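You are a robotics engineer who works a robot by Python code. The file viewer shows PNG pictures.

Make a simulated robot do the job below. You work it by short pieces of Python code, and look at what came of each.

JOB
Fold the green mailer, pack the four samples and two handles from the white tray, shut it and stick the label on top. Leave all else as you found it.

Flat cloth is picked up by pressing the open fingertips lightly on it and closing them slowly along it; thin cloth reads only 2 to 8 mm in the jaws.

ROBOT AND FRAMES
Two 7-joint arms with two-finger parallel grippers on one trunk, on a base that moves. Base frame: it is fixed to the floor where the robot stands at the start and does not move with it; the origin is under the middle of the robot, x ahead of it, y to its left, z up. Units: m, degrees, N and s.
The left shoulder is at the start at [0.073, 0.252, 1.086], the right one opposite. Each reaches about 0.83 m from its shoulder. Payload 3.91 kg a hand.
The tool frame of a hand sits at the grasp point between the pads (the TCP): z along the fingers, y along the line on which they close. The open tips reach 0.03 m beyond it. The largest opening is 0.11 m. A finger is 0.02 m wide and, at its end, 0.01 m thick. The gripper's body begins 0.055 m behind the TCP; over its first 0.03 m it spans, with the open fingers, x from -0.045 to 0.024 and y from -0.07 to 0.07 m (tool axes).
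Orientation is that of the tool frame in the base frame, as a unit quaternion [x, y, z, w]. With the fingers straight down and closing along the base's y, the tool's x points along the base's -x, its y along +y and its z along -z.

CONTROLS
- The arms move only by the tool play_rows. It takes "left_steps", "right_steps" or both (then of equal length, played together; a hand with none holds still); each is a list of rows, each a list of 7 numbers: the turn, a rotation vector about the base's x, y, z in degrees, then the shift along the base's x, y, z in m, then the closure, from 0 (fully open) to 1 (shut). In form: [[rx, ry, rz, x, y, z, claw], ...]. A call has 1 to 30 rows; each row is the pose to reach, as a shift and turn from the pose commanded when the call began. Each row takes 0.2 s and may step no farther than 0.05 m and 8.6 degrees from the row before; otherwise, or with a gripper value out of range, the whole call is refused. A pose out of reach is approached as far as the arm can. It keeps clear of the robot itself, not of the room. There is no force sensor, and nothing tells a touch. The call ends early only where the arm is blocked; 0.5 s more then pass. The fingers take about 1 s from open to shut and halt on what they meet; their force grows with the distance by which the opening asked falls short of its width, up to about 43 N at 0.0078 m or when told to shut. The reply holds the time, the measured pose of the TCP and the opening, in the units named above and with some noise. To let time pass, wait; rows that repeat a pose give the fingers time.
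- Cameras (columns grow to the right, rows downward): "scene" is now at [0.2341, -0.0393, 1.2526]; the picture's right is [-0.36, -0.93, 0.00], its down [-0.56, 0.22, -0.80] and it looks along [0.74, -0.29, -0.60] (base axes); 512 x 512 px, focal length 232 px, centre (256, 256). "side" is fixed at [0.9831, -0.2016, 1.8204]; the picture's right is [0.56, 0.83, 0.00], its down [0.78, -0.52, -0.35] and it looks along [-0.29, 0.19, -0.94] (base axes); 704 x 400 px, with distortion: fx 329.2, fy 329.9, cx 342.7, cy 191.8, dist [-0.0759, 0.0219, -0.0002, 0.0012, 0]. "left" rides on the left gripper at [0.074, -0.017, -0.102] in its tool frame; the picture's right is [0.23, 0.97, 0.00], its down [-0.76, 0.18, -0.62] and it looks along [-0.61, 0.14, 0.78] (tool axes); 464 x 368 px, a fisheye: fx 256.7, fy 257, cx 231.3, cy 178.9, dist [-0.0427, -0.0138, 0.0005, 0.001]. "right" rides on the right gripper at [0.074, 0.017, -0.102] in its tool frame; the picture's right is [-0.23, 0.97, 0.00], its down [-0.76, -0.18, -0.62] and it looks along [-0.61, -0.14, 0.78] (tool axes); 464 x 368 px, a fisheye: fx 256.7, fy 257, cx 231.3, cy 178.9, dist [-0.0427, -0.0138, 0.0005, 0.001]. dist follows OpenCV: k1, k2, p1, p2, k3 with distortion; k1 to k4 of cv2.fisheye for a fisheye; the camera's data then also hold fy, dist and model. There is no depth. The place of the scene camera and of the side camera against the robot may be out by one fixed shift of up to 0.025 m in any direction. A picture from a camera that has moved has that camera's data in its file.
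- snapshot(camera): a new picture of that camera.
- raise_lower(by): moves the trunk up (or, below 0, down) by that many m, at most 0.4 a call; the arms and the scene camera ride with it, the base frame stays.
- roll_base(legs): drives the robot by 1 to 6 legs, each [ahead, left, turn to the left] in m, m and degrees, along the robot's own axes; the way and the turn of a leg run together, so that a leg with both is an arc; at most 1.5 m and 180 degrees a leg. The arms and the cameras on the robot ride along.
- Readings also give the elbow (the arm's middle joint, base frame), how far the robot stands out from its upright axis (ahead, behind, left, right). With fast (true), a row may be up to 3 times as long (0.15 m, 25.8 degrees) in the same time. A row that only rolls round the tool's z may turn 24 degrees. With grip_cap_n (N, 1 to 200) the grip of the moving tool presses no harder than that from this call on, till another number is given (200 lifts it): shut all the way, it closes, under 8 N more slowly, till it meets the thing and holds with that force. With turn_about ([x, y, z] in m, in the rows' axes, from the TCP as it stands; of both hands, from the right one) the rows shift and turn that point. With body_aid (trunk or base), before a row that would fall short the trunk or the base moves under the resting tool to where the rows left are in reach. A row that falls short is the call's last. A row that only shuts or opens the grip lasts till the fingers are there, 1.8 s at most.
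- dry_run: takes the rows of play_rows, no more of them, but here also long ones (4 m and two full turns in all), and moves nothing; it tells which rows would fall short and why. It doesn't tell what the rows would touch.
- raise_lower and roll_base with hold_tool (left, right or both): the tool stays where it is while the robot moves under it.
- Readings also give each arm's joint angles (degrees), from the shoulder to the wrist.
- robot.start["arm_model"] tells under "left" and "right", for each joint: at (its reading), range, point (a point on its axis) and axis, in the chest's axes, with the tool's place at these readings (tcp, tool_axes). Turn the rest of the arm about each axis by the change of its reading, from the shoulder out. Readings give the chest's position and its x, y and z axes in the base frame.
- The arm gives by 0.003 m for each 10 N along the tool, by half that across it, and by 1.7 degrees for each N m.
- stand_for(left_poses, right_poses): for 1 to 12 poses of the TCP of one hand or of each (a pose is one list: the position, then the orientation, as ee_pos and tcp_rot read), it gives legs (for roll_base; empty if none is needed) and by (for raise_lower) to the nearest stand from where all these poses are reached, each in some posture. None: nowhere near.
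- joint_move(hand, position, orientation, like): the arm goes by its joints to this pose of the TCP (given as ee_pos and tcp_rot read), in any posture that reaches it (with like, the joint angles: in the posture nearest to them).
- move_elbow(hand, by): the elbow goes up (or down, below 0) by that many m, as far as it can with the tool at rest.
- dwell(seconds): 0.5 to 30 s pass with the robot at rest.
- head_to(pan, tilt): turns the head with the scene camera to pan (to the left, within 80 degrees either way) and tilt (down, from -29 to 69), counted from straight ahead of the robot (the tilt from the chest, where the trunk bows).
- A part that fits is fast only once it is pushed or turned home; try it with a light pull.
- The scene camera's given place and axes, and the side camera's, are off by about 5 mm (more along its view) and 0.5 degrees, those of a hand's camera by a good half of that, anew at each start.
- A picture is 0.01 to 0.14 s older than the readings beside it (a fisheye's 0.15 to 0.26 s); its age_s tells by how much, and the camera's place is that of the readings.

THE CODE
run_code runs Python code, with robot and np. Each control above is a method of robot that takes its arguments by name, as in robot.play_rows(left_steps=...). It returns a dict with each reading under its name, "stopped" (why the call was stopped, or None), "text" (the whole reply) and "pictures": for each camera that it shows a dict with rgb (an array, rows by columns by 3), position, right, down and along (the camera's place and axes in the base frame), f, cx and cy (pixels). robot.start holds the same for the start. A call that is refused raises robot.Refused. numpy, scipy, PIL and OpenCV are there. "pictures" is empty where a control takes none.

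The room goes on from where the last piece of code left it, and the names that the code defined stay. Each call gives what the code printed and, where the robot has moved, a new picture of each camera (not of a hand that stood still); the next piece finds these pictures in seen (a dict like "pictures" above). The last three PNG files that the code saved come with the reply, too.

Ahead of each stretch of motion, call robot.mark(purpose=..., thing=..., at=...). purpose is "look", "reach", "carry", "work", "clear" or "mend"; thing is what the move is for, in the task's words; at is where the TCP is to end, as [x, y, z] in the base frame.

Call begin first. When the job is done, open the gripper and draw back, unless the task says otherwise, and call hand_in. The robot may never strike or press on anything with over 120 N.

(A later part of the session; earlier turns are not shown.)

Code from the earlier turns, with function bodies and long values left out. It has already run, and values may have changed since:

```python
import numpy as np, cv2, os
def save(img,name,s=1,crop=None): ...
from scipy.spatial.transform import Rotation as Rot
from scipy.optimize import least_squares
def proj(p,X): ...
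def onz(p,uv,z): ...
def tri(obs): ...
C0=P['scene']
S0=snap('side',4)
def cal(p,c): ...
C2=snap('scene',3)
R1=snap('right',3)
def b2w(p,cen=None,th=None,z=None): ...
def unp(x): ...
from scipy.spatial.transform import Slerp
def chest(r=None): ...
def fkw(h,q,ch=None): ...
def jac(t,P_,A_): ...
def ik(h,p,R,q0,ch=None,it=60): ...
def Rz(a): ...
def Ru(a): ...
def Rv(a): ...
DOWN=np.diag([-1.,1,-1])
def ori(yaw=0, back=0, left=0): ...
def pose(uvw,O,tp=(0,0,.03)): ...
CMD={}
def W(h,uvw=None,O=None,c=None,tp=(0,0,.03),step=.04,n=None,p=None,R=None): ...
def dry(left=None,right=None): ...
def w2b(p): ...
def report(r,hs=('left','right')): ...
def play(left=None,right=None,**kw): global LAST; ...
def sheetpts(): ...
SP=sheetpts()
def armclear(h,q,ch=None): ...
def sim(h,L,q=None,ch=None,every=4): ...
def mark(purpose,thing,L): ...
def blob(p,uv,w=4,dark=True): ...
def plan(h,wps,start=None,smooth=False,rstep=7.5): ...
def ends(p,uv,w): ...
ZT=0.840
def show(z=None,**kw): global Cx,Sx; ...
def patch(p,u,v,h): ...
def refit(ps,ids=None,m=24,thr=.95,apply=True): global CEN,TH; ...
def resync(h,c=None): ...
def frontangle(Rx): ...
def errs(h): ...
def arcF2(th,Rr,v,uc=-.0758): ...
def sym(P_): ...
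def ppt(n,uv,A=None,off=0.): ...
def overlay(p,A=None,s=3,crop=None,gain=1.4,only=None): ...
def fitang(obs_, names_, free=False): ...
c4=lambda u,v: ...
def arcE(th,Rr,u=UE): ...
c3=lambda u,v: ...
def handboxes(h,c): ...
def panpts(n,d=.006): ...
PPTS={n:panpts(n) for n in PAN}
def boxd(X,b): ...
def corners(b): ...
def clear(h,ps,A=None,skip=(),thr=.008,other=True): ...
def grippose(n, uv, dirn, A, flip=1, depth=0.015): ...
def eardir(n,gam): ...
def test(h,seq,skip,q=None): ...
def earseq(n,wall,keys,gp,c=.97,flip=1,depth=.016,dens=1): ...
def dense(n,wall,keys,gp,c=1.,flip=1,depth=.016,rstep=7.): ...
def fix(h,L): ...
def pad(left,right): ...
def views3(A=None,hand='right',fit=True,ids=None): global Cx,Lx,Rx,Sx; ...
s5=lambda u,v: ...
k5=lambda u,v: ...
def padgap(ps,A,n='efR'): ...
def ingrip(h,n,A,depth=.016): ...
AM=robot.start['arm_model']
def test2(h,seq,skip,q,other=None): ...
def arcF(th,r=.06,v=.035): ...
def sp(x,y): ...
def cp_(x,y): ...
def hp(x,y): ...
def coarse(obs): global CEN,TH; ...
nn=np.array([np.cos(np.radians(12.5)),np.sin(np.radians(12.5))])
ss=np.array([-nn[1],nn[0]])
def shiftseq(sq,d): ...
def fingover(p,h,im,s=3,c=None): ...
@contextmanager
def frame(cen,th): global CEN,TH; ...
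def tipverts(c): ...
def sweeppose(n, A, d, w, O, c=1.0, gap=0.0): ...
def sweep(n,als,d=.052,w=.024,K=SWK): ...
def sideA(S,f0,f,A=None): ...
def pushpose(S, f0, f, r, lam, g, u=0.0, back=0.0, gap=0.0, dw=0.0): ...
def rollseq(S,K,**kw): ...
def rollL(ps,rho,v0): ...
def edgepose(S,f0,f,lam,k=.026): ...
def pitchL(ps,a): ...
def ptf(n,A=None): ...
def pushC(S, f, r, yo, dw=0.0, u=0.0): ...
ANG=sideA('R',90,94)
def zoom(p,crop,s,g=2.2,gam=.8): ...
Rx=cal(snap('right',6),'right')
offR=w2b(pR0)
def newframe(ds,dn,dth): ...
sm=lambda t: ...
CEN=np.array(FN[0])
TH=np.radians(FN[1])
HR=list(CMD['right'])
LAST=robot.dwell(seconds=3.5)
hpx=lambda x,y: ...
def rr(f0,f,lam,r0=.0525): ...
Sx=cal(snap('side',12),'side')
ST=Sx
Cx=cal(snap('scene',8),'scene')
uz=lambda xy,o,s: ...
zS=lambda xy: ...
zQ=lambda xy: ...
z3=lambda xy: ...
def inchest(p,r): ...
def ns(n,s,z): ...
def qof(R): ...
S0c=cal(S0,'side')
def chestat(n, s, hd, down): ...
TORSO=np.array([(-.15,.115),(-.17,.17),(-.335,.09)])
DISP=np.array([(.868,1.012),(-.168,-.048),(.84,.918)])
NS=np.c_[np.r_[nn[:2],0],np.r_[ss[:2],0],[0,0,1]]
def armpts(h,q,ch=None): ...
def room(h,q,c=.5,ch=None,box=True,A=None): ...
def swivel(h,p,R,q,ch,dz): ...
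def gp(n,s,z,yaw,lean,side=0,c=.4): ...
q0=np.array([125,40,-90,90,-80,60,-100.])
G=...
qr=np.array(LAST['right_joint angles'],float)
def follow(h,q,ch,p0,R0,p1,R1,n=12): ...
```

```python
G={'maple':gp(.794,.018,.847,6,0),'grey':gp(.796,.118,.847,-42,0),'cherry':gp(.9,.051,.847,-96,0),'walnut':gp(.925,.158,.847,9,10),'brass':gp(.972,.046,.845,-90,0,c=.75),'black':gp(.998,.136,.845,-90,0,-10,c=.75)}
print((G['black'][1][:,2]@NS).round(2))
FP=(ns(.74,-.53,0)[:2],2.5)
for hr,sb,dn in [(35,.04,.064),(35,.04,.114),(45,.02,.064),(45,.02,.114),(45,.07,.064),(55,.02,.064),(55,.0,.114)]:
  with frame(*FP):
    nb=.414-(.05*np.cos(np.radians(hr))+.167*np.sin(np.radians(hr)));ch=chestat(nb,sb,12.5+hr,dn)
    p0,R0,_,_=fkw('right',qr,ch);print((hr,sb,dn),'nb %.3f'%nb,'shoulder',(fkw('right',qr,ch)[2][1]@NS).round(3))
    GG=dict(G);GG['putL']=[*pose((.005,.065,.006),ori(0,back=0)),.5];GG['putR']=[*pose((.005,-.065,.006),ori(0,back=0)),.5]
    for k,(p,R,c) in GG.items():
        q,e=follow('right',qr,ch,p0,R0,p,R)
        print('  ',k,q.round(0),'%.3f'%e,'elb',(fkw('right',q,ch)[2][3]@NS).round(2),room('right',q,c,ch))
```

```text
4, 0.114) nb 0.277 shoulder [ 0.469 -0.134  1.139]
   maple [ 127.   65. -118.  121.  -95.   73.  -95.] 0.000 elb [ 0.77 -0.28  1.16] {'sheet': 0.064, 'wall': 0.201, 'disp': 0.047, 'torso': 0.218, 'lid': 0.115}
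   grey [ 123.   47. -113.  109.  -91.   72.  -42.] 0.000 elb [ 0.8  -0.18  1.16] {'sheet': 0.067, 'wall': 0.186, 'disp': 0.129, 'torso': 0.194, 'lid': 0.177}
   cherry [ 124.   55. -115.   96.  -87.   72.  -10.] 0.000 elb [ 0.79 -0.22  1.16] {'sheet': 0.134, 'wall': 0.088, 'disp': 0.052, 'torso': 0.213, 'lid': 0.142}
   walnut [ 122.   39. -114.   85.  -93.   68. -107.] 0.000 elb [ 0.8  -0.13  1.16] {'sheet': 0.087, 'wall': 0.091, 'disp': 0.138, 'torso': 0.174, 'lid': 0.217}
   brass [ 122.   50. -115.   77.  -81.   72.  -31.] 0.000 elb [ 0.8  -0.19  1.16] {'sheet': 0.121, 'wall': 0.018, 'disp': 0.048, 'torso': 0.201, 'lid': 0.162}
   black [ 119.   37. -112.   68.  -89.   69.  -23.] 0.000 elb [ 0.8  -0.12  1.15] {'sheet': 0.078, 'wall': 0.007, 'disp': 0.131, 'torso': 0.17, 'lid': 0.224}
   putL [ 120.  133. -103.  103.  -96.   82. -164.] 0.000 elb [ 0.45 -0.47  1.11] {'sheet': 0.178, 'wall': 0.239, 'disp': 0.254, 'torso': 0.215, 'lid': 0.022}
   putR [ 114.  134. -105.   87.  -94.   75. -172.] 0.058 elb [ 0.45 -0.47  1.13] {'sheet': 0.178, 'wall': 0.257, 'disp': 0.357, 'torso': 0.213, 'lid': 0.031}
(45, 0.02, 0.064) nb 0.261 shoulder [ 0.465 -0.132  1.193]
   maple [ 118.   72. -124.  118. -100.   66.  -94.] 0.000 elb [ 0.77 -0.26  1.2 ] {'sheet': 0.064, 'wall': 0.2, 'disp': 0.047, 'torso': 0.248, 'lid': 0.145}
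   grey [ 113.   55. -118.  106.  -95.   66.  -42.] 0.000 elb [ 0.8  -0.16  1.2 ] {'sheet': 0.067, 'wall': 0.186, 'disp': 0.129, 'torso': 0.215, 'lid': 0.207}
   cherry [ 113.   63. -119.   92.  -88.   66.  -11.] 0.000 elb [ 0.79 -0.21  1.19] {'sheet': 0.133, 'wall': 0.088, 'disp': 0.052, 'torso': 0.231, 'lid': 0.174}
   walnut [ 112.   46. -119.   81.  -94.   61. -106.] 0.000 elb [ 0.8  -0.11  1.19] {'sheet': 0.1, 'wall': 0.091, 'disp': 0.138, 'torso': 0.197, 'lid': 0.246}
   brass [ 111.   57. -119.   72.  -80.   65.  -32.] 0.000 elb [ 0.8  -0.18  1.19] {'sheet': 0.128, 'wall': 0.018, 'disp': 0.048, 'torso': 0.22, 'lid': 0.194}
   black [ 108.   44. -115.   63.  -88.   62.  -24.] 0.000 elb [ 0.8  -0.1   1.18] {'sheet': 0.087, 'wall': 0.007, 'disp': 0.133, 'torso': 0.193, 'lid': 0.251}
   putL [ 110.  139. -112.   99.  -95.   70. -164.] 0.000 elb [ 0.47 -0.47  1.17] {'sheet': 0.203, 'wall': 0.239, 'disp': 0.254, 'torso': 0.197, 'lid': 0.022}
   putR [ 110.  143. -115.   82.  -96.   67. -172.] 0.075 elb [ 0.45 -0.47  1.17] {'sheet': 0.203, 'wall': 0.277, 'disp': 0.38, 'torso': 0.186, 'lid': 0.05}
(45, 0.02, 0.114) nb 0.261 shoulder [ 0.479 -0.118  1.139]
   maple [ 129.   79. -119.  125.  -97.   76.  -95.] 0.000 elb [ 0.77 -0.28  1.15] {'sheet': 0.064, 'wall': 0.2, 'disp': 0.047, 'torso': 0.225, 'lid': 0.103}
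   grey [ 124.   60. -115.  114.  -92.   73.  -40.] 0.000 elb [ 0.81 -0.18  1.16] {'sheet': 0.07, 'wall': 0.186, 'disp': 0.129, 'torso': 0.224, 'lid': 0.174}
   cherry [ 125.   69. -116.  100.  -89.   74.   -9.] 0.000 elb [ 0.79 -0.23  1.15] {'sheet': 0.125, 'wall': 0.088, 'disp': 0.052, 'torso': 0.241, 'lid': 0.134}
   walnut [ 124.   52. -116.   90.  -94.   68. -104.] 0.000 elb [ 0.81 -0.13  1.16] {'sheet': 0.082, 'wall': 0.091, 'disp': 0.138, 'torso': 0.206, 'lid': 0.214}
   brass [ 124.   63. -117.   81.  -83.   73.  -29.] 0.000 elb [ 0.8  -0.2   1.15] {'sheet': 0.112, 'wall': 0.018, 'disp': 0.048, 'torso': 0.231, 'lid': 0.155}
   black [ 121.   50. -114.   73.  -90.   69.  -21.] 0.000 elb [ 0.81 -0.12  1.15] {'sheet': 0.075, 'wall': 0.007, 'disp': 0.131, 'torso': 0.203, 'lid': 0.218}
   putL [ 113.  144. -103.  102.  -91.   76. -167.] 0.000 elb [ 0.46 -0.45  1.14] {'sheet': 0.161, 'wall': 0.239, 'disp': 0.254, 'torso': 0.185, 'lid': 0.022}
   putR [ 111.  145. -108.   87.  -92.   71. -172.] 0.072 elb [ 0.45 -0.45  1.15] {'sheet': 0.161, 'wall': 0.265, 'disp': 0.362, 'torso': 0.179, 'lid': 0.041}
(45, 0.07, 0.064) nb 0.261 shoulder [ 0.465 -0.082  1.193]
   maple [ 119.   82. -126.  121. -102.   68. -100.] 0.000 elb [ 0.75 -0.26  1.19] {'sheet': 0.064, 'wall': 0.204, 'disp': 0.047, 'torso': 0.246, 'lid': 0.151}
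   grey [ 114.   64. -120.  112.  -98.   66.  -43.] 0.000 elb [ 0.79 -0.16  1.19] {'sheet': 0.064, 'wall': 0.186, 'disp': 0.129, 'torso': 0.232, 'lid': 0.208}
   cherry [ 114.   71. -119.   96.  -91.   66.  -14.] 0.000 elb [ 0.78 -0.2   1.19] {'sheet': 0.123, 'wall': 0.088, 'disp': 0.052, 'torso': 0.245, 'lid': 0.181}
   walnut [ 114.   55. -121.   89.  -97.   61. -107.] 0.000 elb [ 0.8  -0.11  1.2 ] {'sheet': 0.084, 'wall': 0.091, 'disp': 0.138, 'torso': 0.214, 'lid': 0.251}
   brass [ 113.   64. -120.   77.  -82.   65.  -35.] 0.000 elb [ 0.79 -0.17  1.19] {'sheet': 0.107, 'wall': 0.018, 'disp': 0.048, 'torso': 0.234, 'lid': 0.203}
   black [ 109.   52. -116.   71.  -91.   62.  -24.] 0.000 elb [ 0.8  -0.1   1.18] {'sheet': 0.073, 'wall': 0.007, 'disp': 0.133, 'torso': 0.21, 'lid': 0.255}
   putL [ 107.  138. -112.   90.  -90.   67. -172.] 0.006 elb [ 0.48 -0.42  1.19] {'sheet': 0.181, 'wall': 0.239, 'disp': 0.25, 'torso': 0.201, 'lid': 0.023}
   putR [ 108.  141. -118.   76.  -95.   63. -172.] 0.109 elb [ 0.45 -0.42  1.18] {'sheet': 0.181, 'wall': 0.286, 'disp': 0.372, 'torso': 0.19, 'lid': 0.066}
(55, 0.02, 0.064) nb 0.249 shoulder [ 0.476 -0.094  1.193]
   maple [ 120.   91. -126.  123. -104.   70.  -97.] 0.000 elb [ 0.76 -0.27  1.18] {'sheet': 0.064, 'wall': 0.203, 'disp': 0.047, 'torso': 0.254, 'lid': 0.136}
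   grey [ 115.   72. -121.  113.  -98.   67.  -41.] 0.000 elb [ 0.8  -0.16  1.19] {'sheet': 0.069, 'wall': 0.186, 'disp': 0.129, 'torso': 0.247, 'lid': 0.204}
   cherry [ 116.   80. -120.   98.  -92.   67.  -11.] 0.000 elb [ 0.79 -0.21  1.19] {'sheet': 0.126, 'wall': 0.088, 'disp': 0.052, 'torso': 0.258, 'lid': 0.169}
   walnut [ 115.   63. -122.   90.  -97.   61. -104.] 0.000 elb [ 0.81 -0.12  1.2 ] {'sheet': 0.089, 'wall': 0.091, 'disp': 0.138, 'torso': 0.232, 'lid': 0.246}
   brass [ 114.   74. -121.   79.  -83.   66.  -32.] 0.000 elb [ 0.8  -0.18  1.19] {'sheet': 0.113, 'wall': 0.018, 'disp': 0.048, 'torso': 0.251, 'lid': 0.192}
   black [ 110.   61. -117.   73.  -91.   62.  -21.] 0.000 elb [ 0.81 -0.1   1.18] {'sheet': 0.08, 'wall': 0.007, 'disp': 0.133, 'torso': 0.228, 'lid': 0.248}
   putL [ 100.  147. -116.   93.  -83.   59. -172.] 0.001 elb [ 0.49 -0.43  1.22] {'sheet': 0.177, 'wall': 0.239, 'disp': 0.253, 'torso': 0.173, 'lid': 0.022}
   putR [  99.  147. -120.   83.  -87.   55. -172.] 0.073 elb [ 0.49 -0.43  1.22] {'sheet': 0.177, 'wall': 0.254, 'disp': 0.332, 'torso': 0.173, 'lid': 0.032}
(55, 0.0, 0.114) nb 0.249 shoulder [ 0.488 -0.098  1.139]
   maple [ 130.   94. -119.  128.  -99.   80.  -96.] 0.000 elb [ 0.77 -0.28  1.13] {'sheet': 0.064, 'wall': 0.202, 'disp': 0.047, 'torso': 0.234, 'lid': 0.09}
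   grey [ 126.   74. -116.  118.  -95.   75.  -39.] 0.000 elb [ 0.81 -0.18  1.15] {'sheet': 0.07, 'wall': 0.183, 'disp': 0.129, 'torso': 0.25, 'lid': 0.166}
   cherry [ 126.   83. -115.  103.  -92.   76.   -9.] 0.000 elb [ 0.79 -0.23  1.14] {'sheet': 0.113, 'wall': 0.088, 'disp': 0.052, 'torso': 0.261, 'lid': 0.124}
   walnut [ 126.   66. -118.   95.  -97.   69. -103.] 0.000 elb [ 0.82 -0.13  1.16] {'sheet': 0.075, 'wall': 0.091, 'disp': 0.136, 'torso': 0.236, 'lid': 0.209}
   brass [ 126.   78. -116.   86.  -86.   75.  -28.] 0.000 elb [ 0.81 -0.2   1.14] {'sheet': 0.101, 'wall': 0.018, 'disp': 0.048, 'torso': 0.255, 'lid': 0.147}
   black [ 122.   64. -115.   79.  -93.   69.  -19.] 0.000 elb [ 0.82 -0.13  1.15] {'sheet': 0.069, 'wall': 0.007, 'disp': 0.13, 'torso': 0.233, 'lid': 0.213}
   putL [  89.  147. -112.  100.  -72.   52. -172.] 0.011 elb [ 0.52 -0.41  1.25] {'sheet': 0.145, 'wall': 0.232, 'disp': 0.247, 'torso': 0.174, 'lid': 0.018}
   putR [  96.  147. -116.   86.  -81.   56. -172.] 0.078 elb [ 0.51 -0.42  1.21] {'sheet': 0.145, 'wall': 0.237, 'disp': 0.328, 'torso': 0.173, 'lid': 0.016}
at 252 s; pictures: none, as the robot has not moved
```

```python
def dustpose(S,th,lid,a=.108,d=.043,tau=10,c=1.,A=None,out=0.):
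    sv=1 if S=='L' else -1;A=dict(ANG if A is None else A);A.update({'dustL':th,'dustR':th,'lid':lid})
    R,t=ptf('dust'+S,A);ea=R[:,0];ed=sv*R[:,1];T=np.radians(tau)
    z=-(np.cos(T)*ea+np.sin(T)*ed);x=-(np.cos(T)*ed-np.sin(T)*ea);O=np.c_[x,np.cross(z,x),z]
    X=ppt('dust'+S,(.1505+a,sv*(.1115+d)),A)[0]-out*z
    return A,[*pose(X,O),c]
DK=[(0,2),(25,6),(50,12),(75,20),(97,28),(97,40),(95,50),(93,59)]
def lidsim(st,F0,F1,tau=10,pr=True):
    ch=chestat(*st)
    for h,S,q in(('left','L',np.array([95,40,-72,100,-90,90,-20.])),('right','R',np.array([105,35,-95,100,-85,90,-10.]))):
        prev=None
        for i,(th,lid) in enumerate(DK):
            k=min(1,i/4)
            with frame(np.array(F0[0])*(1-k)+np.array(F1[0])*k,F0[1]*(1-k)+F1[1]*k):
                A,ps=dustpose(S,th,lid,tau=tau)
                if prev is None: q,e=ik(h,ps[0],ps[1],q,ch,it=200)
                else: q,e=follow(h,q,ch,prev[0],prev[1],ps[0],ps[1],5)
                prev=ps;r=room(h,q,1.,ch,A=A)
                if i in(0,2,4,7): print(' ',S,th,lid,q.round(0),'%.3f'%e,(fkw(h,q,ch)[2][3]@NS).round(2),{k:v for k,v in r.items() if v<.12},clear(h,ps,A,skip=('dust'+S,),other=None))
F0=(ns(.68,-.43,0)[:2],-10.);F1=(ns(.74,-.52,0)[:2],10.)
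for st in [(.25,-.50,10,.014),(.29,-.50,10,.014)]:
    print(st);lidsim(st,F0,F1)
```

```text
(0.25, -0.5, 10, 0.014)
  L 0 2 [ 92.  34. -76.  74. -90.  92. -71.] 0.000 [ 0.57 -0.1   1.21] {'lid': 0.094} {}
  L 50 12 [  86.   44.  -76.  106. -109.   80.   10.] 0.000 [ 0.54 -0.05  1.19] {'sheet': 0.108, 'lid': 0.091} {}
  L 97 28 [  76.   32.  -77.  119. -146.   94.   86.] 0.000 [ 0.55 -0.11  1.13] {'sheet': 0.099, 'lid': 0.082} {}
  L 93 59 [ 109.    3. -147.  122. -164.   95.  154.] 0.012 [ 0.61 -0.26  1.27] {'torso': 0.105, 'lid': 0.068} {}
  R 0 2 [102.  32. -93. 105. -91.  78.   3.] 0.000 [ 0.54 -0.92  1.25] {'lid': 0.093} {}
  R 50 12 [ 102.   33.  -96.  114. -110.   79.   53.] 0.000 [ 0.54 -0.92  1.25] {'lid': 0.091} {}
  R 97 28 [  94.   32.  -97.  119. -137.   84.   99.] 0.000 [ 0.54 -0.92  1.21] {'lid': 0.082} {}
  R 93 59 [ 109.    3. -147.  122. -164.   95.  154.] 0.011 [ 0.59 -0.77  1.27] {'torso': 0.104, 'lid': 0.068} {}
(0.29, -0.5, 10, 0.014)
  L 0 2 [ 91.  39. -76.  86. -90.  92. -64.] 0.000 [ 0.6  -0.07  1.21] {'sheet': 0.09, 'lid': 0.094} {}
  L 50 12 [  85.   48.  -76.  115. -110.   81.   15.] 0.000 [ 0.56 -0.03  1.19] {'sheet': 0.083, 'lid': 0.091} {}
  L 97 28 [  74.   32.  -78.  126. -147.  100.   90.] 0.000 [ 0.59 -0.11  1.12] {'sheet': 0.075, 'lid': 0.082} {}
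  L 93 59 [ 107.    2. -147.  128. -164.  103.  156.] 0.010 [ 0.65 -0.27  1.26] {'torso': 0.08, 'lid': 0.056} {}
  R 0 2 [102.  34. -93. 114. -92.  78.  10.] 0.000 [ 0.58 -0.93  1.25] {'lid': 0.093} {}
  R 50 12 [ 102.   34.  -96.  122. -112.   81.   60.] 0.000 [ 0.58 -0.93  1.25] {'lid': 0.091} {}
  R 97 28 [  93.   33.  -98.  126. -139.   89.  104.] 0.000 [ 0.58 -0.92  1.21] {'lid': 0.082} {}
  R 93 59 [ 107.    2. -147.  128. -164.  103.  156.] 0.010 [ 0.63 -0.76  1.26] {'torso': 0.08, 'lid': 0.056} {}
at 252 s; pictures: none, as the robot has not moved
```

```python
DK=[(0,2),(25,6),(50,12),(75,20),(97,28),(97,38),(95,47),(93,55)]
def lidsim(st,F0,F1,tau=5,show=(0,7),seeds=None):
    ch=chestat(*st)
    for h,S,q in(('left','L',np.array([95,40,-72,100,-90,90,-20.])),('right','R',np.array([105,35,-85,100,-85,90,-10.]))):
        prev=None;mn=9
        for i,(th,lid) in enumerate(DK):
            k=i/7
            with frame(np.array(F0[0])*(1-k)+np.array(F1[0])*k,F0[1]*(1-k)+F1[1]*k):
                A,ps=dustpose(S,th,lid,tau=tau)
                if prev is None: q,e=ik(h,ps[0],ps[1],q,ch,it=200)
                else: q,e=follow(h,q,ch,prev[0],prev[1],ps[0],ps[1],5)
                prev=ps;r=room(h,q,1.,ch,A=A);mn=min(mn,r['sheet'])
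                if i in show: print(' ',S,th,lid,q.round(0),'%.3f'%e,(fkw(h,q,ch)[2][3]@NS).round(2),{k:v for k,v in r.items() if v<.1},clear(h,ps,A,skip=('dust'+S,),other=None),'minsheet',mn)
for st,n1 in [((.25,-.50,10,.014),.76),((.25,-.50,10,.014),.82),((.22,-.50,10,.064),.76),((.22,-.50,10,.064),.80),((.20,-.50,10,.114),.76)]:
    print(st,n1);lidsim(st,F0,(ns(n1,-.52,0)[:2],10.))
```

```text
(0.25, -0.5, 10, 0.014) 0.76
  L 0 2 [ 93.  33. -78.  76. -94.  93. -68.] 0.000 [ 0.57 -0.11  1.21] {'lid': 0.085} {} minsheet 0.124
  L 93 55 [ 110.   15. -139.  122. -164.   82.  140.] 0.000 [ 0.6  -0.19  1.28] {'lid': 0.075} {} minsheet 0.092
  R 0 2 [100.  29. -90. 102. -92.  85.   3.] 0.000 [ 0.55 -0.9   1.24] {'lid': 0.084} {} minsheet 0.522
  R 93 55 [ 109.   16. -138.  122. -164.   83.  139.] 0.000 [ 0.57 -0.84  1.27] {'lid': 0.075} {} minsheet 0.502
(0.25, -0.5, 10, 0.014) 0.82
  L 0 2 [ 93.  33. -78.  76. -94.  93. -68.] 0.000 [ 0.57 -0.11  1.21] {'lid': 0.085} {} minsheet 0.124
  L 93 55 [ 108.   18. -135.  112. -164.   73.  132.] 0.000 [ 0.6  -0.18  1.27] {'lid': 0.075} {} minsheet 0.091
  R 0 2 [100.  29. -90. 102. -92.  85.   3.] 0.000 [ 0.55 -0.9   1.24] {'lid': 0.084} {} minsheet 0.522
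  R 93 55 [ 106.   19. -132.  111. -164.   74.  129.] 0.000 [ 0.57 -0.85  1.26] {'lid': 0.075} {} minsheet 0.502
(0.22, -0.5, 10, 0.064) 0.76
  L 0 2 [105.  31. -74.  73. -93.  99. -69.] 0.000 [ 0.57 -0.11  1.18] {'lid': 0.085} {} minsheet 0.112
  L 93 55 [ 111.   29. -120.  126. -164.   87.  119.] 0.000 [ 0.58 -0.13  1.19] {'lid': 0.075} {} minsheet 0.073
  R 0 2 [111.  28. -84. 100. -88.  91.   2.] 0.000 [ 0.55 -0.9   1.21] {'lid': 0.084} {} minsheet 0.522
  R 93 55 [ 109.   28. -118.  126. -164.   87.  118.] 0.000 [ 0.55 -0.9   1.18] {'lid': 0.075} {} minsheet 0.502
(0.22, -0.5, 10, 0.064) 0.8
  L 0 2 [105.  31. -74.  73. -93.  99. -69.] 0.000 [ 0.57 -0.11  1.18] {'lid': 0.085} {} minsheet 0.112
  L 93 55 [ 108.   31. -115.  119. -164.   81.  112.] 0.000 [ 0.57 -0.12  1.18] {'lid': 0.075} {} minsheet 0.073
  R 0 2 [111.  28. -84. 100. -88.  91.   2.] 0.000 [ 0.55 -0.9   1.21] {'lid': 0.084} {} minsheet 0.522
  R 93 55 [ 106.   29. -113.  118. -164.   82.  111.] 0.000 [ 0.54 -0.91  1.17] {'lid': 0.075} {} minsheet 0.502
(0.2, -0.5, 10, 0.114) 0.76
  L 0 2 [115.  30. -71.  70. -92. 105. -69.] 0.000 [ 0.58 -0.12  1.15] {'lid': 0.085} {} minsheet 0.104
  L 93 55 [ 102.   36.  -94.  130. -164.   94.   97.] 0.000 [ 0.56 -0.09  1.07] {'sheet': 0.066, 'lid': 0.075} {} minsheet 0.056
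  R 0 2 [120.  26. -79.  98. -85.  97.   2.] 0.000 [ 0.55 -0.89  1.17] {'lid': 0.084} {} minsheet 0.522
  R 93 55 [ 116.   32. -108.  129. -158.   91.  109.] 0.000 [ 0.54 -0.92  1.13] {'lid': 0.075} {} minsheet 0.502
at 252 s; pictures: none, as the robot has not moved
```

```python
def trip(g,put,zc=.945,yb=0):
    p,R,c=g;tipg=p+R@[0,0,.03];Rp=put[1];tipp=put[0]+Rp@[0,0,.03]
    lane=b2w((-.01,.17,zc-ZT));k=Slerp([0,1],Rot.from_matrix(np.array([R,Rp])))
    def wp(t,Rr,**kw): return W('right',p=np.array(t)-Rr@[0,0,.03],R=Rr,**kw)
    d1=np.linalg.norm(tipg[:2]-lane[:2]);d2=np.linalg.norm(tipp[:2]-lane[:2]);f=min(1,d1/(d1+.3*d2))
    return plan('right',[wp([*tipg[:2],zc-.01],R,step=.035),wp(lane,k(f).as_matrix(),step=.045),wp([*tipp[:2],zc-.005],Rp),wp(tipp,Rp,step=.035)],start=g,smooth=1)
for (hr,sb,dn),F in [((32,.04,.064),(ns(.68,-.43,0)[:2],-10)),((32,.04,.064),(ns(.68,-.47,0)[:2],-12)),((28,.06,.064),(ns(.68,-.46,0)[:2],-14)),((35,.06,.044),(ns(.68,-.46,0)[:2],-14))]:
  with frame(*F):
    nb=.414-(.05*np.cos(np.radians(hr))+.167*np.sin(np.radians(hr)));ch=chestat(nb,sb,12.5+hr,dn)
    p0,R0,_,_=fkw('right',qr,ch);print((hr,sb,dn),'nb %.3f'%nb,'shoulder',(fkw('right',qr,ch)[2][1]@NS).round(3),F[0]@NS[:2,:2],F[1])
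    for k,v in [('maple',-.066),('grey',.066),('black',0)]:
        g=G[k];q,e=follow('right',qr,ch,p0,R0,g[0],g[1]);qa=q.copy();ra=room('right',q,g[2],ch);mn=dict(ra);me=e
        for p,R,c in trip(g,[*pose((.005,v,.006),ori(0)),.5]):
            q,e=ik('right',p,R,q,ch);r=room('right',q,c,ch);mn={a:min(mn[a],r[a]) for a in r};me=max(me,e)
        print('  ',k,qa.round(0),'lid',ra['lid'],'->',q.round(0),'%.3f'%me,mn)
```

```text
(32, 0.04, 0.064) nb 0.283 shoulder [ 0.448 -0.154  1.193] [ 0.68 -0.43] -10
   maple [ 115.   55. -121.  112.  -97.   65.  -96.] lid 0.074 -> [ 131.  147. -111.  109. -110.   89. -159.] 0.000 {'sheet': 0.016, 'wall': 0.202, 'disp': 0.047, 'torso': 0.173, 'lid': 0.02}
   grey [ 111.   38. -115.  100.  -92.   66.  -45.] lid 0.148 -> [ 129.  134. -121.  122. -110.   85. -132.] 0.000 {'sheet': 0.016, 'wall': 0.186, 'disp': 0.074, 'torso': 0.179, 'lid': 0.02}
   black [ 105.   25. -113.   52.  -86.   64.  -30.] lid 0.189 -> [ 129.  142. -116.  117. -110.   87. -146.] 0.000 {'sheet': 0.077, 'wall': 0.007, 'disp': 0.02, 'torso': 0.151, 'lid': 0.02}
(32, 0.04, 0.064) nb 0.283 shoulder [ 0.448 -0.154  1.193] [ 0.68 -0.47] -12
   maple [ 115.   55. -121.  112.  -97.   65.  -96.] lid 0.112 -> [ 132.  146. -109.  102. -110.   89. -165.] 0.000 {'sheet': 0.017, 'wall': 0.202, 'disp': 0.047, 'torso': 0.176, 'lid': 0.02}
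   grey [ 111.   38. -115.  100.  -92.   66.  -45.] lid 0.181 -> [ 129.  136. -118.  116. -109.   85. -139.] 0.000 {'sheet': 0.022, 'wall': 0.186, 'disp': 0.068, 'torso': 0.179, 'lid': 0.02}
   black [ 105.   25. -113.   52.  -86.   64.  -30.] lid 0.229 -> [ 130.  142. -113.  110. -109.   87. -151.] 0.000 {'sheet': 0.077, 'wall': 0.007, 'disp': 0.018, 'torso': 0.151, 'lid': 0.02}
(28, 0.06, 0.064) nb 0.291 shoulder [ 0.442 -0.145  1.193] [ 0.68 -0.46] -14
   maple [ 115.   52. -121.  112.  -97.   65.  -98.] lid 0.109 -> [ 133.  142. -111.  102. -110.   89. -162.] 0.000 {'sheet': 0.018, 'wall': 0.204, 'disp': 0.047, 'torso': 0.189, 'lid': 0.02}
   grey [ 111.   36. -115.  100.  -93.   67.  -46.] lid 0.178 -> [ 130.  130. -120.  115. -108.   84. -136.] 0.000 {'sheet': 0.026, 'wall': 0.186, 'disp': 0.067, 'torso': 0.173, 'lid': 0.02}
   black [ 105.   22. -112.   51.  -86.   64.  -31.] lid 0.229 -> [ 130.  137. -115.  110. -108.   86. -149.] 0.000 {'sheet': 0.072, 'wall': 0.007, 'disp': 0.018, 'torso': 0.145, 'lid': 0.02}
(35, 0.06, 0.044) nb 0.277 shoulder [ 0.444 -0.131  1.214] [ 0.68 -0.46] -14
   maple [ 111.   60. -124.  112.  -99.   62.  -98.] lid 0.123 -> [ 125.  147. -111.   97. -108.   82. -164.] 0.000 {'sheet': 0.018, 'wall': 0.204, 'disp': 0.047, 'torso': 0.174, 'lid': 0.02}
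   grey [ 107.   44. -118.  101.  -94.   63.  -46.] lid 0.194 -> [ 125.  137. -120.  111. -109.   81. -139.] 0.000 {'sheet': 0.026, 'wall': 0.186, 'disp': 0.067, 'torso': 0.193, 'lid': 0.02}
   black [ 101.   31. -114.   53.  -86.   61.  -31.] lid 0.24 -> [ 124.  143. -115.  106. -108.   81. -151.] 0.000 {'sheet': 0.076, 'wall': 0.007, 'disp': 0.018, 'torso': 0.166, 'lid': 0.02}
at 252 s; pictures: none, as the robot has not moved
```

```python
print('block',[(onz(ST,np.array(p,float),0.)[0][:2]@NS[:2,:2]).round(2) for p in [(388,27),(437,48),(478,12)]])
C0c=cal(C0,'scene')
print('shelf',[(z,(onz(C0c,uz((400,782),(0,0),2),z)[0][:2]@NS[:2,:2]).round(2)) for z in(.15,.25,.35)],'leg foot',(onz(C0c,uz((628,786),(0,0),2),0.)[0][:2]@NS[:2,:2]).round(2))
print('nb sheet',[tri([(C0c,uz(a,(0,0),2)),(Cx,np.array(b,float))])[0]@NS for a,b in[((585,253),(436,142))]], (onz(C0c,uz((618,402),(0,0),2),.84)[0]@NS).round(2))
FPK=(ns(.70,-.45,0)[:2],-15.5);FA=(CEN.copy(),np.degrees(TH))
bx,by,bh=LAST['robot x, y, heading'];rb=lambda a,l,z:np.r_[np.array([bx,by])+Rz(bh)[:2,:2]@[a,l],z]
pL,RL,cL=CMD['left']
for a,l,z,yw in [(.24,.45,1.03,45),(.22,.42,1.0,60),(.25,.38,1.0,50)]:
    LL=plan('left',[W('left',p=pL+[0,0,.07],R=RL,step=.035),W('left',p=rb(a,l,z),R=Rz(bh+yw)@DOWN,step=.045)],smooth=1)
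    q=np.array(LAST['left_joint angles'],float);mn=None
    for p,R,c in LL:
        q,e=ik('left',p,R,q);r=room('left',q,c);mn=r if mn is None else {k:min(mn[k],r[k]) for k in r}
    print((a,l,z),len(LL),q.round(0),e.round(4),(fkw('left',q)[2][3]@NS).round(2),mn)
    print('    ride',[(room('left',q,cL,chestat(.214+.079*k+.03*4*k*(1-k),-.435+.475*k,9.9+29.6*k,.014),box=False)['sheet']) for k in np.linspace(0,1,6)],(fkw('left',q,chestat(.293,.04,39.5,.014))[2][3]@NS).round(2))
```

```text
block [array([-0.21,  1.25]), array([0.18, 1.34]), array([0.19, 1.85])]
shelf [(0.15, array([ 0.73, -0.14])), (0.25, array([ 0.68, -0.13])), (0.35, array([ 0.64, -0.13]))] leg foot [ 0.48 -0.62]
nb sheet [array([ 0.9961, -0.7875,  1.1018])] [ 0.86 -0.79  0.84]
(0.24, 0.45, 1.03) 12 [  78.  104.  -77.  135.  -92.   80. -103.] 0.0 [0.21 0.15 1.27] {'sheet': 0.097, 'wall': 0.431, 'disp': 0.328, 'torso': 0.115, 'lid': 0.026}
    ride [0.096, 0.096, 0.107, 0.129, 0.168, 0.25] [0.   0.54 1.27]
(0.22, 0.42, 1.0) 12 [ 73. 103. -80. 141. -99.  75. -80.] 0.0 [0.21 0.15 1.27] {'sheet': 0.095, 'wall': 0.431, 'disp': 0.328, 'torso': 0.107, 'lid': 0.026}
    ride [0.101, 0.098, 0.106, 0.126, 0.157, 0.225] [0.01 0.55 1.27]
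(0.25, 0.38, 1.0) 11 [  75.   92.  -78.  140. -100.   80.  -81.] 0.0 [0.27 0.15 1.25] {'sheet': 0.095, 'wall': 0.431, 'disp': 0.327, 'torso': 0.115, 'lid': 0.026}
    ride [0.103, 0.074, 0.079, 0.094, 0.121, 0.18] [0.05 0.58 1.25]
at 252 s; pictures: none, as the robot has not moved
```

```python
res=[]
q0=np.array(LAST['left_joint angles'],float)
for a in(.22,.26,.30):
  for l in(.15,.25,.33):
    for z in(.96,1.02,1.08):
      for tilt in(0,-20):
        R=Rz(bh)@Rv(-tilt)@Rz(45)@DOWN;q,e=follow('left',q0,chest(),pL,RL,rb(a,l,z),R,8)
        if e>.002 or q[1]>88 or q[3]>138 or q[5]>108: continue
        cs=[]
        for k in np.linspace(0,1,5):
            c0,A0=chestat(.214+.079*k+.03*4*k*(1-k),-.435+.475*k,9.9+29.6*k,.014);cs.append(room('left',q,cL,(c0,A0),box=False)['sheet'])
        cs.append(room('left',q,cL,(c0+[0.015,0,-.05],A0),box=False)['sheet'])
        res.append((min(cs),a,l,z,tilt,q.round(0).tolist(),room('left',q,cL,box=False)['torso']))
for r in sorted(res,reverse=True)[:10]: print(r)
```

```text
(0.095, 0.22, 0.33, 1.02, -20, [79.0, 79.0, -77.0, 138.0, -82.0, 97.0, -76.0], 0.126)
(0.089, 0.26, 0.33, 1.08, -20, [86.0, 74.0, -72.0, 131.0, -73.0, 107.0, -76.0], 0.148)
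(0.089, 0.22, 0.15, 1.08, -20, [83.0, 40.0, -69.0, 137.0, -72.0, 104.0, -36.0], 0.081)
(0.085, 0.26, 0.25, 1.08, -20, [85.0, 60.0, -70.0, 132.0, -72.0, 106.0, -59.0], 0.12)
(0.071, 0.3, 0.33, 1.08, 0, [87.0, 77.0, -71.0, 135.0, -88.0, 96.0, -77.0], 0.148)
(0.067, 0.3, 0.25, 1.08, 0, [87.0, 62.0, -70.0, 137.0, -88.0, 100.0, -60.0], 0.12)
(0.066, 0.22, 0.33, 0.96, -20, [73.0, 77.0, -83.0, 134.0, -92.0, 90.0, -78.0], 0.134)
(0.061, 0.26, 0.33, 1.02, -20, [80.0, 74.0, -77.0, 130.0, -82.0, 100.0, -78.0], 0.157)
(0.061, 0.22, 0.25, 0.96, -20, [72.0, 63.0, -82.0, 136.0, -93.0, 93.0, -61.0], 0.103)
(0.06, 0.22, 0.15, 1.02, -20, [77.0, 42.0, -76.0, 136.0, -84.0, 100.0, -40.0], 0.092)
at 252 s; pictures: none, as the robot has not moved
```

```python
RPK=Rz(bh)@Rv(20)@Rz(45)@DOWN
LL=plan('left',[W('left',p=pL+[0,0,.075],R=RL,step=.03),W('left',p=rb(.24,.33,1.05),R=RPK,step=.045)],smooth=1)
N=9;LR=[HR]*4;fr=[]
pa=HR[0][:2]
with frame(*FPK): pb=pose(offR-[0,0,.03],ori(0))[0][:2]
for k in range(1,N+1):
    t=sm(k/N);th=FA[1]+(FPK[1]-FA[1])*t;p=pa+(pb-pa)*t;f_=(p-Rz(th)[:2,:2]@offR[:2],th);fr.append(f_)
    with frame(*f_): LR.append([*pose(offR-[0,0,.03-(.001 if k<N else 0)],ori(0)),1.])
for i,ps in enumerate(LL):
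    with frame(*(FA if i<4 else fr[min(i-4,N-1)])): print(i,clear('left',ps,thr=.015,other=None),end=' ')
sim('right',LR,every=0);dry(LL,LR)
mark('carry','mailer, to where the tray can be emptied into it',LR)
play(left=LL,right=LR)
CEN=np.array(FPK[0]);TH=np.radians(FPK[1])
p,R,c=CMD['right'];CO=1-.064/.11
L=[[p,R,.7]]+plan('right',[W('right',p=p+[0,0,.075],R=R,step=.03),W('right',(-.012,-.02,.115),ori(0),c=CO,step=.04)],start=[p,R,.7],smooth=1)
mark('clear','mailer',L)
play(right=L)
SCROP=(190,170,400,370);CCROP=(150,170,410,370)
views3(ANG,'right',fit=False)
```

```text
0 {'tip+1/efL': 13, 'tip-1/efL': 13, 'tip+1/ebL': 13, 'tip-1/ebL': 13, 'tip+1/outL': 10, 'fing+1/outL': 11, 'tip+1/spL': 10, 'fing+1/spL': 11, 'tip-1/spL': 10, 'fing-1/spL': 11, 'tip-1/inL': 10, 'fing-1/inL': 11} 1 {'tip+1/outL': 10, 'tip+1/spL': 10, 'tip-1/spL': 10, 'tip-1/inL': 10} 2 {} 3 {} 4 {} 5 {} 6 {} 7 {} 8 {} 9 {} 10 {} right max err 0.0001 min sheet clearance 0.482
dry 13 rows: every row is in reach
t 254.9 stopped None {"left joints allow a turn about the tool's z of": [90.0, -240.0], "right joints allow a turn about the tool's z of": [250.0, -90.0]}
left tip(box) [-0.0485  0.4471  0.1839] err mm [0.3 0.2 2.1] deg [ 0.1 -0.1 -0. ] grip 0.03 q [ 80  77 -71 135 -77 103 -75] elbow [0.32 0.2  1.22]
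right tip(box) [ 0.0511 -0.0135  0.0247] err mm [-0.8  0.4  0.2] deg [-0.2 -0.  -0.1] grip 0.0088 q [ 100   22 -117   96  -95   63  -79] elbow [ 0.69 -0.67  1.23]
t 257.4 stopped None {"right joints allow a turn about the tool's z of": [260.0, -90.0]}
left tip(box) [-0.37    0.1821  0.1839] err mm [ 0.5 -0.1  2.1] deg [ 0.1  0.  -0. ] grip 0.03 q [ 80  77 -71 135 -77 103 -75] elbow [0.32 0.2  1.22]
right tip(box) [-0.0118 -0.0222  0.1143] err mm [ 0.2 -2.1 -0.7] deg [-0.1 -0.  -0.1] grip 0.0636 q [ 105   10 -109   83  -83   73  -82] elbow [ 0.69 -0.59  1.26]
at 257 s; pictures: scene, right, left, side, a.png, b.png, c.png
```

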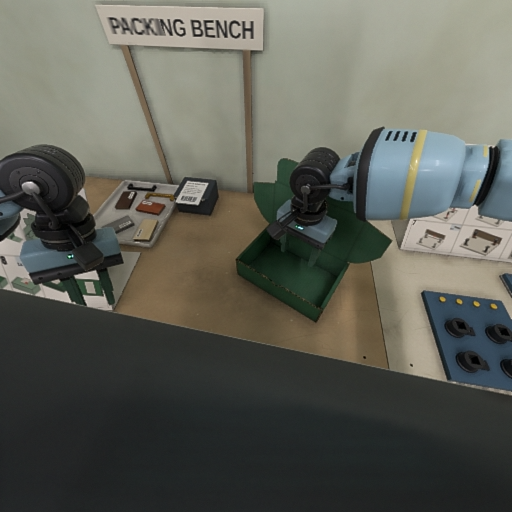

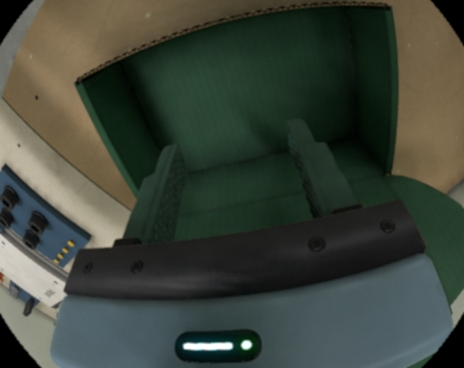

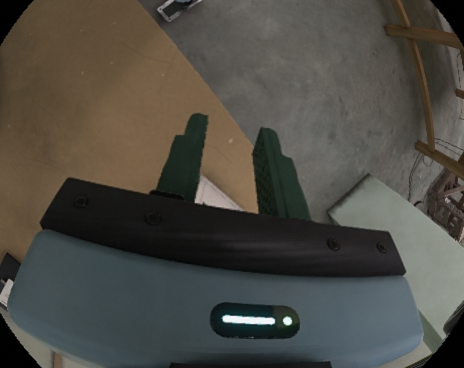

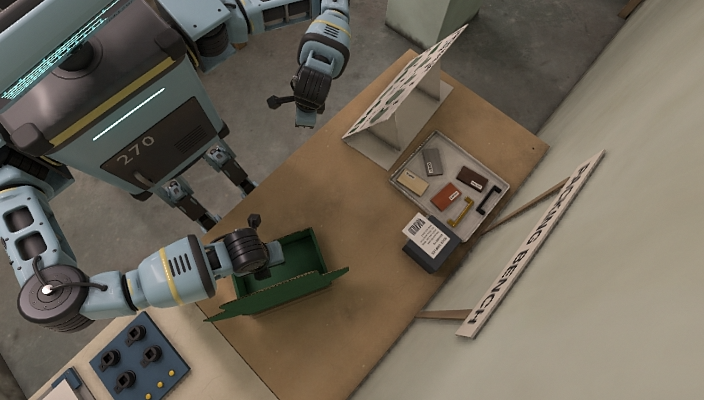

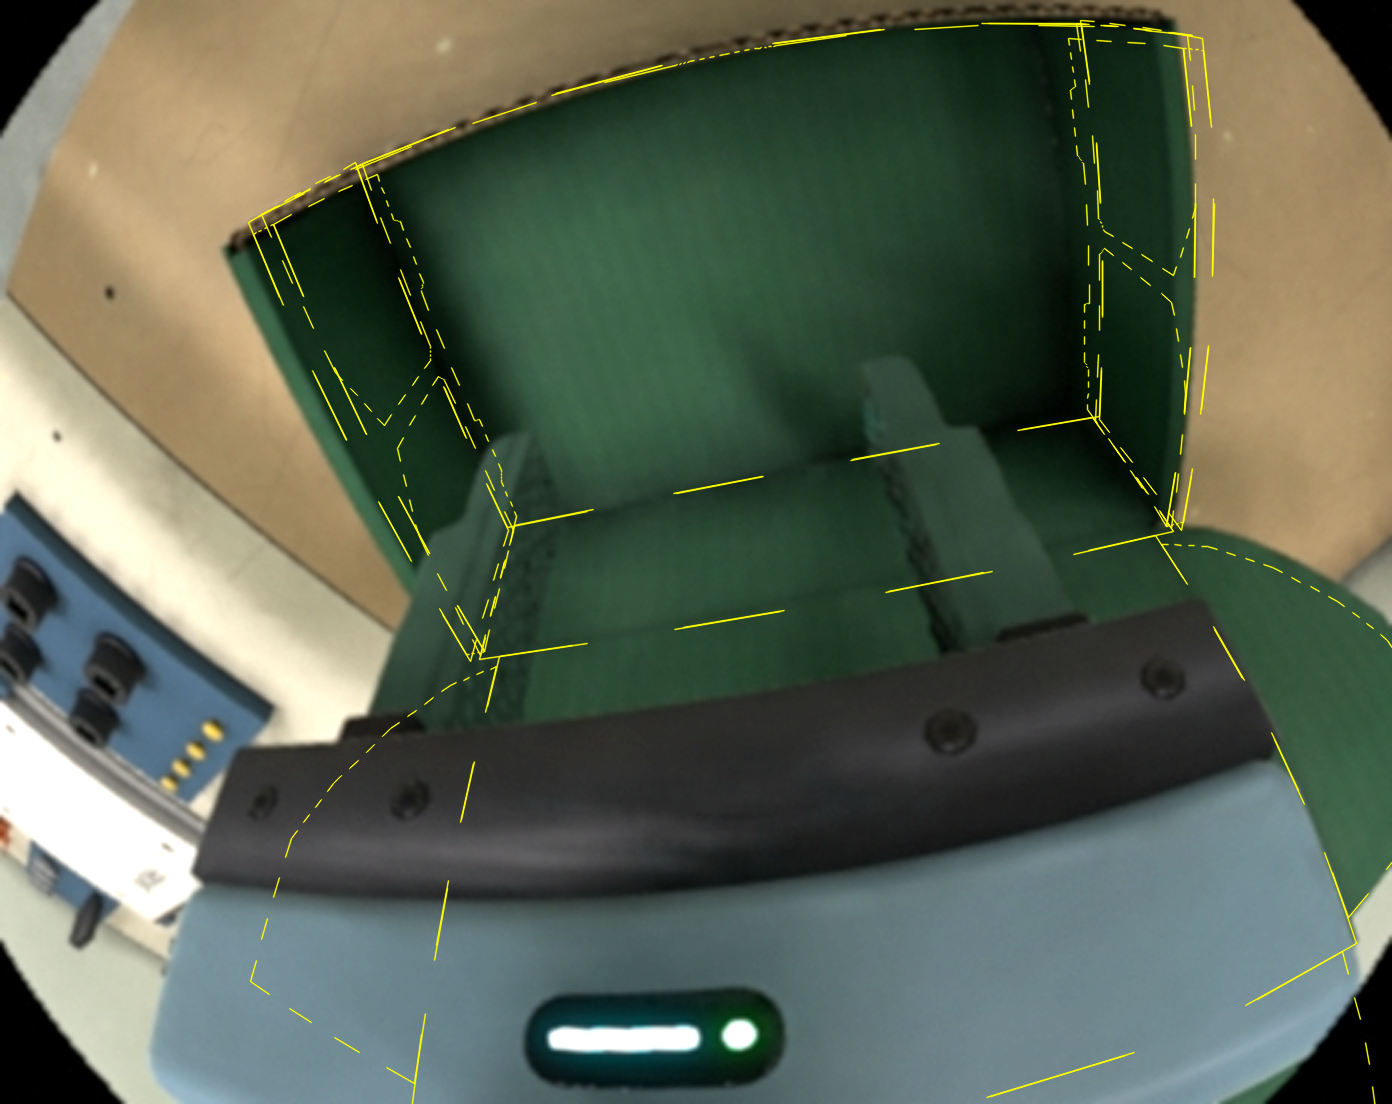

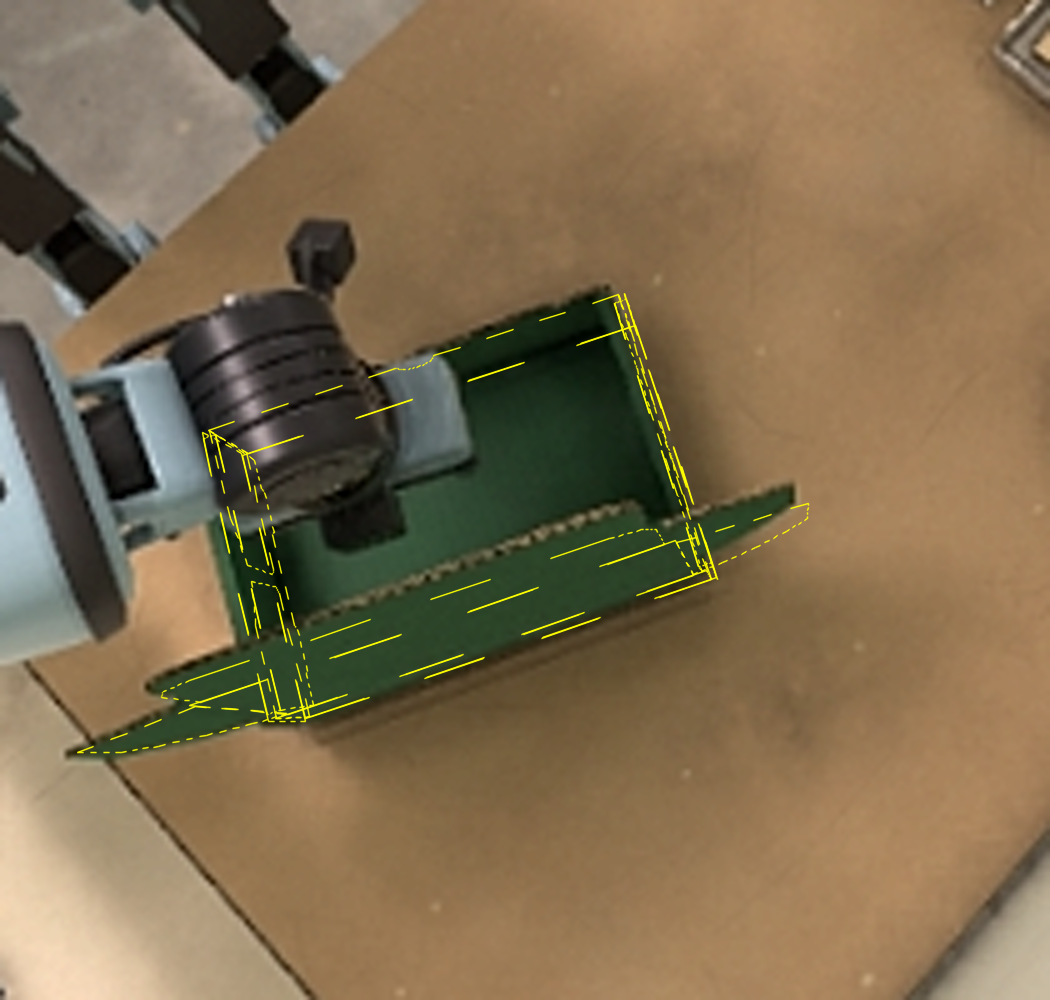

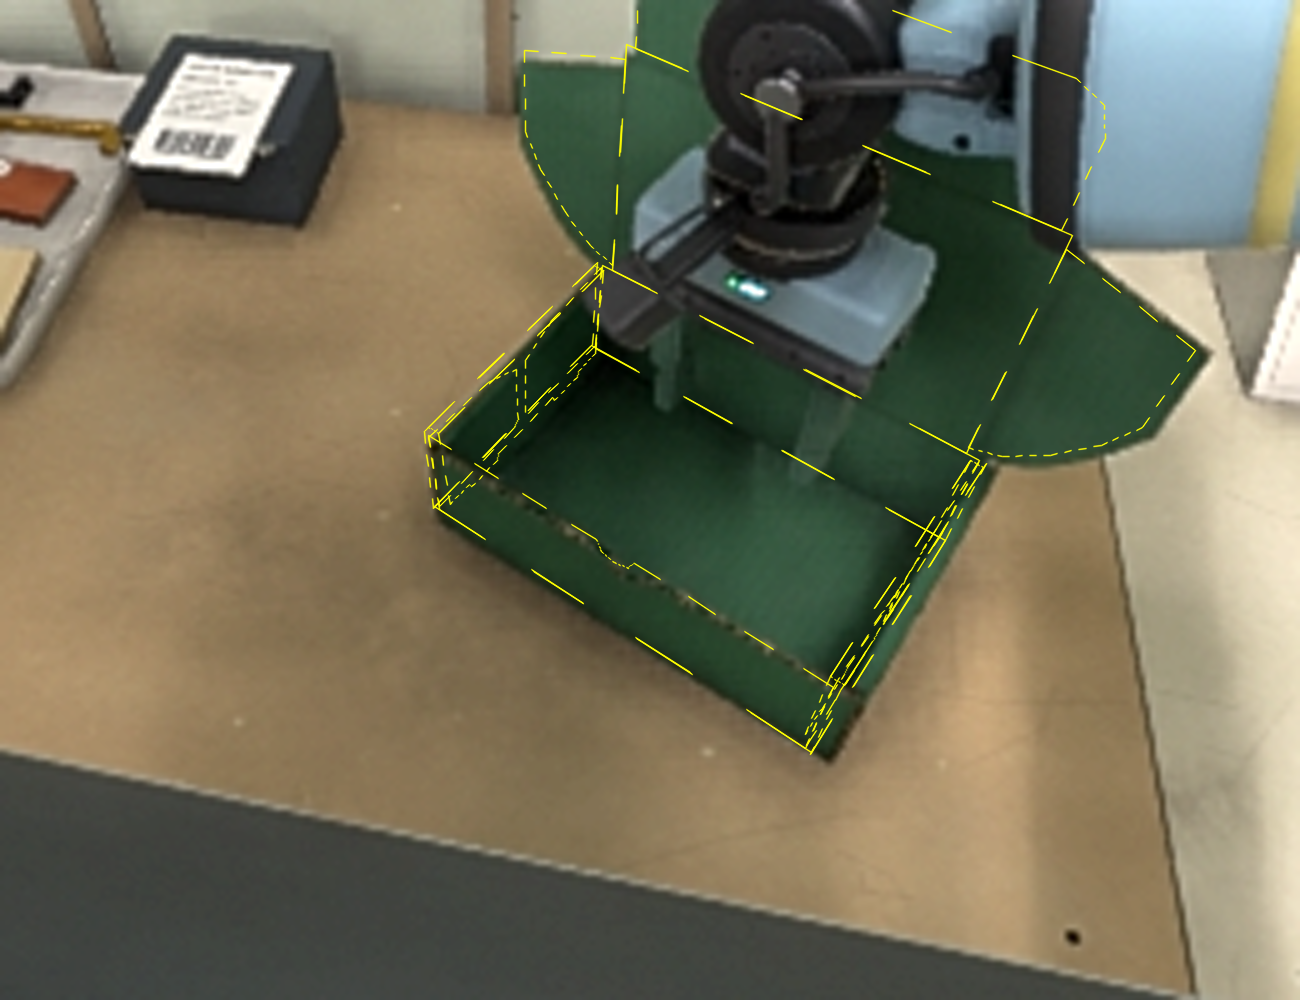

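```python
def fitbox(obs,names=(),apply=True):
    global CEN,TH
    def f(x):
        A=dict(ANG);A.update(zip(names,x[3:]))
        return np.concatenate([(proj(p,b2w(ppt(n,uv,A),cen=x[:2],th=x[2]))[0]-px) for p,n,uv,px in obs])
    s=least_squares(f,np.r_[CEN,TH,[ANG[n] for n in names]],x_scale=np.r_[.001,.001,.01,np.ones(len(names))])
    print('shift',(w2b(np.r_[s.x[:2],ZT])[:2]*1e3).round(1),'deg %.2f'%np.degrees(s.x[2]-TH),dict(zip(names,s.x[3:].round(1))),'res',s.fun.round(1))
    if apply: CEN=s.x[:2].copy();TH=s.x[2];ANG.update(zip(names,s.x[3:]))
oS=lambda xy:uz(xy,SCROP[:2],5);oC=lambda xy:uz(xy,CCROP[:2],5);oH=lambda xy:uz(xy,(0,0),3)
fitbox([(Rx,'front',(-.1505,-.119),oH((235,237))),(Rx,'front',(-.1505,.119),oH((1170,14))),(Sx,'front',(-.1505,.119),oS((608,287))),(Sx,'dustL',(.275,.1745),oS((793,484))),(Sx,'dustR',(.275,-.1745),oS((66,753))),(Cx,'front',(-.1505,.119),oC((430,447))),(Cx,'dustL',(.275,.1745),oC((520,66))),(Cx,'dustR',(.275,-.1745),oC((1212,352)))],('lid',))
def arcleg(tx,ty,th):
    bx,by,bh=LAST['robot x, y, heading'];d=Rz(-bh)[:2,:2]@np.array([tx-bx,ty-by]);a=np.radians(th-bh)
    v=Rz(-np.degrees(a)/2)[:2,:2]@d/np.sinc(a/2/np.pi);return [float(v[0]),float(v[1]),float(th-bh)]
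tgt=ns(.293,.04,0);leg=arcleg(tgt[0],tgt[1],39.5);print(tgt,leg)
q=np.array(LAST['right_joint angles'],float);p,R,c=CMD['right']
for k in np.linspace(0,1,9):
    ch=chestat(.214+.079*k+.03*4*k*(1-k),-.435+.475*k,9.9+29.6*k,.014);q,e=ik('right',p,R,q,ch);print(q.round(0),room('right',q,c,ch))
```

```text
shift [-1.4 -5.8] deg 1.62 {'lid': np.float64(3.7)} res [ 1.  -0.9 -1.7  0.5 -1.3  0.9  0.   0.2  0.6  0.3  0.9  0.1 -0.4 -0.9 -1.7  0.4]
[0.2774 0.1025 0.    ] [0.1795507443340839, 0.45208635797843094, 29.6]
[ 105.    9. -109.   83.  -83.   73.  -83.] {'sheet': 0.381, 'wall': 0.305, 'disp': 0.308, 'torso': 0.114, 'lid': 0.039}
[ 108.   24. -112.   99.  -86.   71.  -78.] {'sheet': 0.381, 'wall': 0.305, 'disp': 0.308, 'torso': 0.147, 'lid': 0.036}
[ 111.   39. -115.  112.  -90.   70.  -77.] {'sheet': 0.381, 'wall': 0.305, 'disp': 0.308, 'torso': 0.181, 'lid': 0.036}
[ 114.   55. -119.  121.  -93.   70.  -79.] {'sheet': 0.381, 'wall': 0.305, 'disp': 0.308, 'torso': 0.201, 'lid': 0.038}
[ 117.   73. -123.  127.  -97.   73.  -86.] {'sheet': 0.381, 'wall': 0.305, 'disp': 0.308, 'torso': 0.194, 'lid': 0.039}
[ 121.   92. -125.  130. -100.   79.  -97.] {'sheet': 0.381, 'wall': 0.305, 'disp': 0.308, 'torso': 0.209, 'lid': 0.039}
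[ 124.  110. -122.  129. -102.   87. -111.] {'sheet': 0.381, 'wall': 0.305, 'disp': 0.308, 'torso': 0.241, 'lid': 0.039}
[ 123.  123. -115.  124. -104.   91. -126.] {'sheet': 0.332, 'wall': 0.305, 'disp': 0.308, 'torso': 0.236, 'lid': 0.039}
[ 121.  132. -109.  116. -104.   93. -140.] {'sheet': 0.284, 'wall': 0.305, 'disp': 0.308, 'torso': 0.217, 'lid': 0.039}
at 257 s; pictures: none, as the robot has not moved
```

```python
robot.mark(purpose='reach',thing='samples in the white tray',at=[float(v) for v in G['maple'][0]])
r=robot.roll_base(legs=[[.72*v for v in leg]],hold_tool='right');LAST=r
print(r['text']);b=np.array(r['robot x, y, heading']);print(b[:2]@NS[:2,:2])
```

```text
t: 265.0
left_ee_pos: [0.3491, 0.3787, 1.0511]
left_tcp_rot: [-0.605, 0.777, 0.022, -0.172]
left_grip_width: 0.03
left_joint angles: [82.2, 77.1, -72.6, 135.1, -76.7, 102.7, -75.3]
left_elbow: [0.116, 0.5211, 1.2203]
right_ee_pos: [0.7607, -0.3094, 0.9842]
right_tcp_rot: [0.139, 0.99, 0.001, -0.001]
right_grip_width: 0.0636
right_joint angles: [118.5, 105.7, -118.4, 129.8, -101.0, 84.1, -107.5]
right_elbow: [0.5674, -0.5451, 1.2122]
trunk travel left (down, up): [-0.497, 0.017]
robot x, y, heading: [0.3044, -0.0298, 31.0]
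stands out: [0.368, 0.28, 0.639, 0.649]
chest position: [0.305, -0.0292, 1.2484]
chest axes: [[0.8436, 0.5002, -0.1954], [-0.51, 0.8602, 0.0003], [0.1682, 0.0994, 0.9807]]
head pan, tilt: [11.9, 52.0]
[ 0.2907 -0.095 ]
at 265 s; pictures: scene, right, left, side
```

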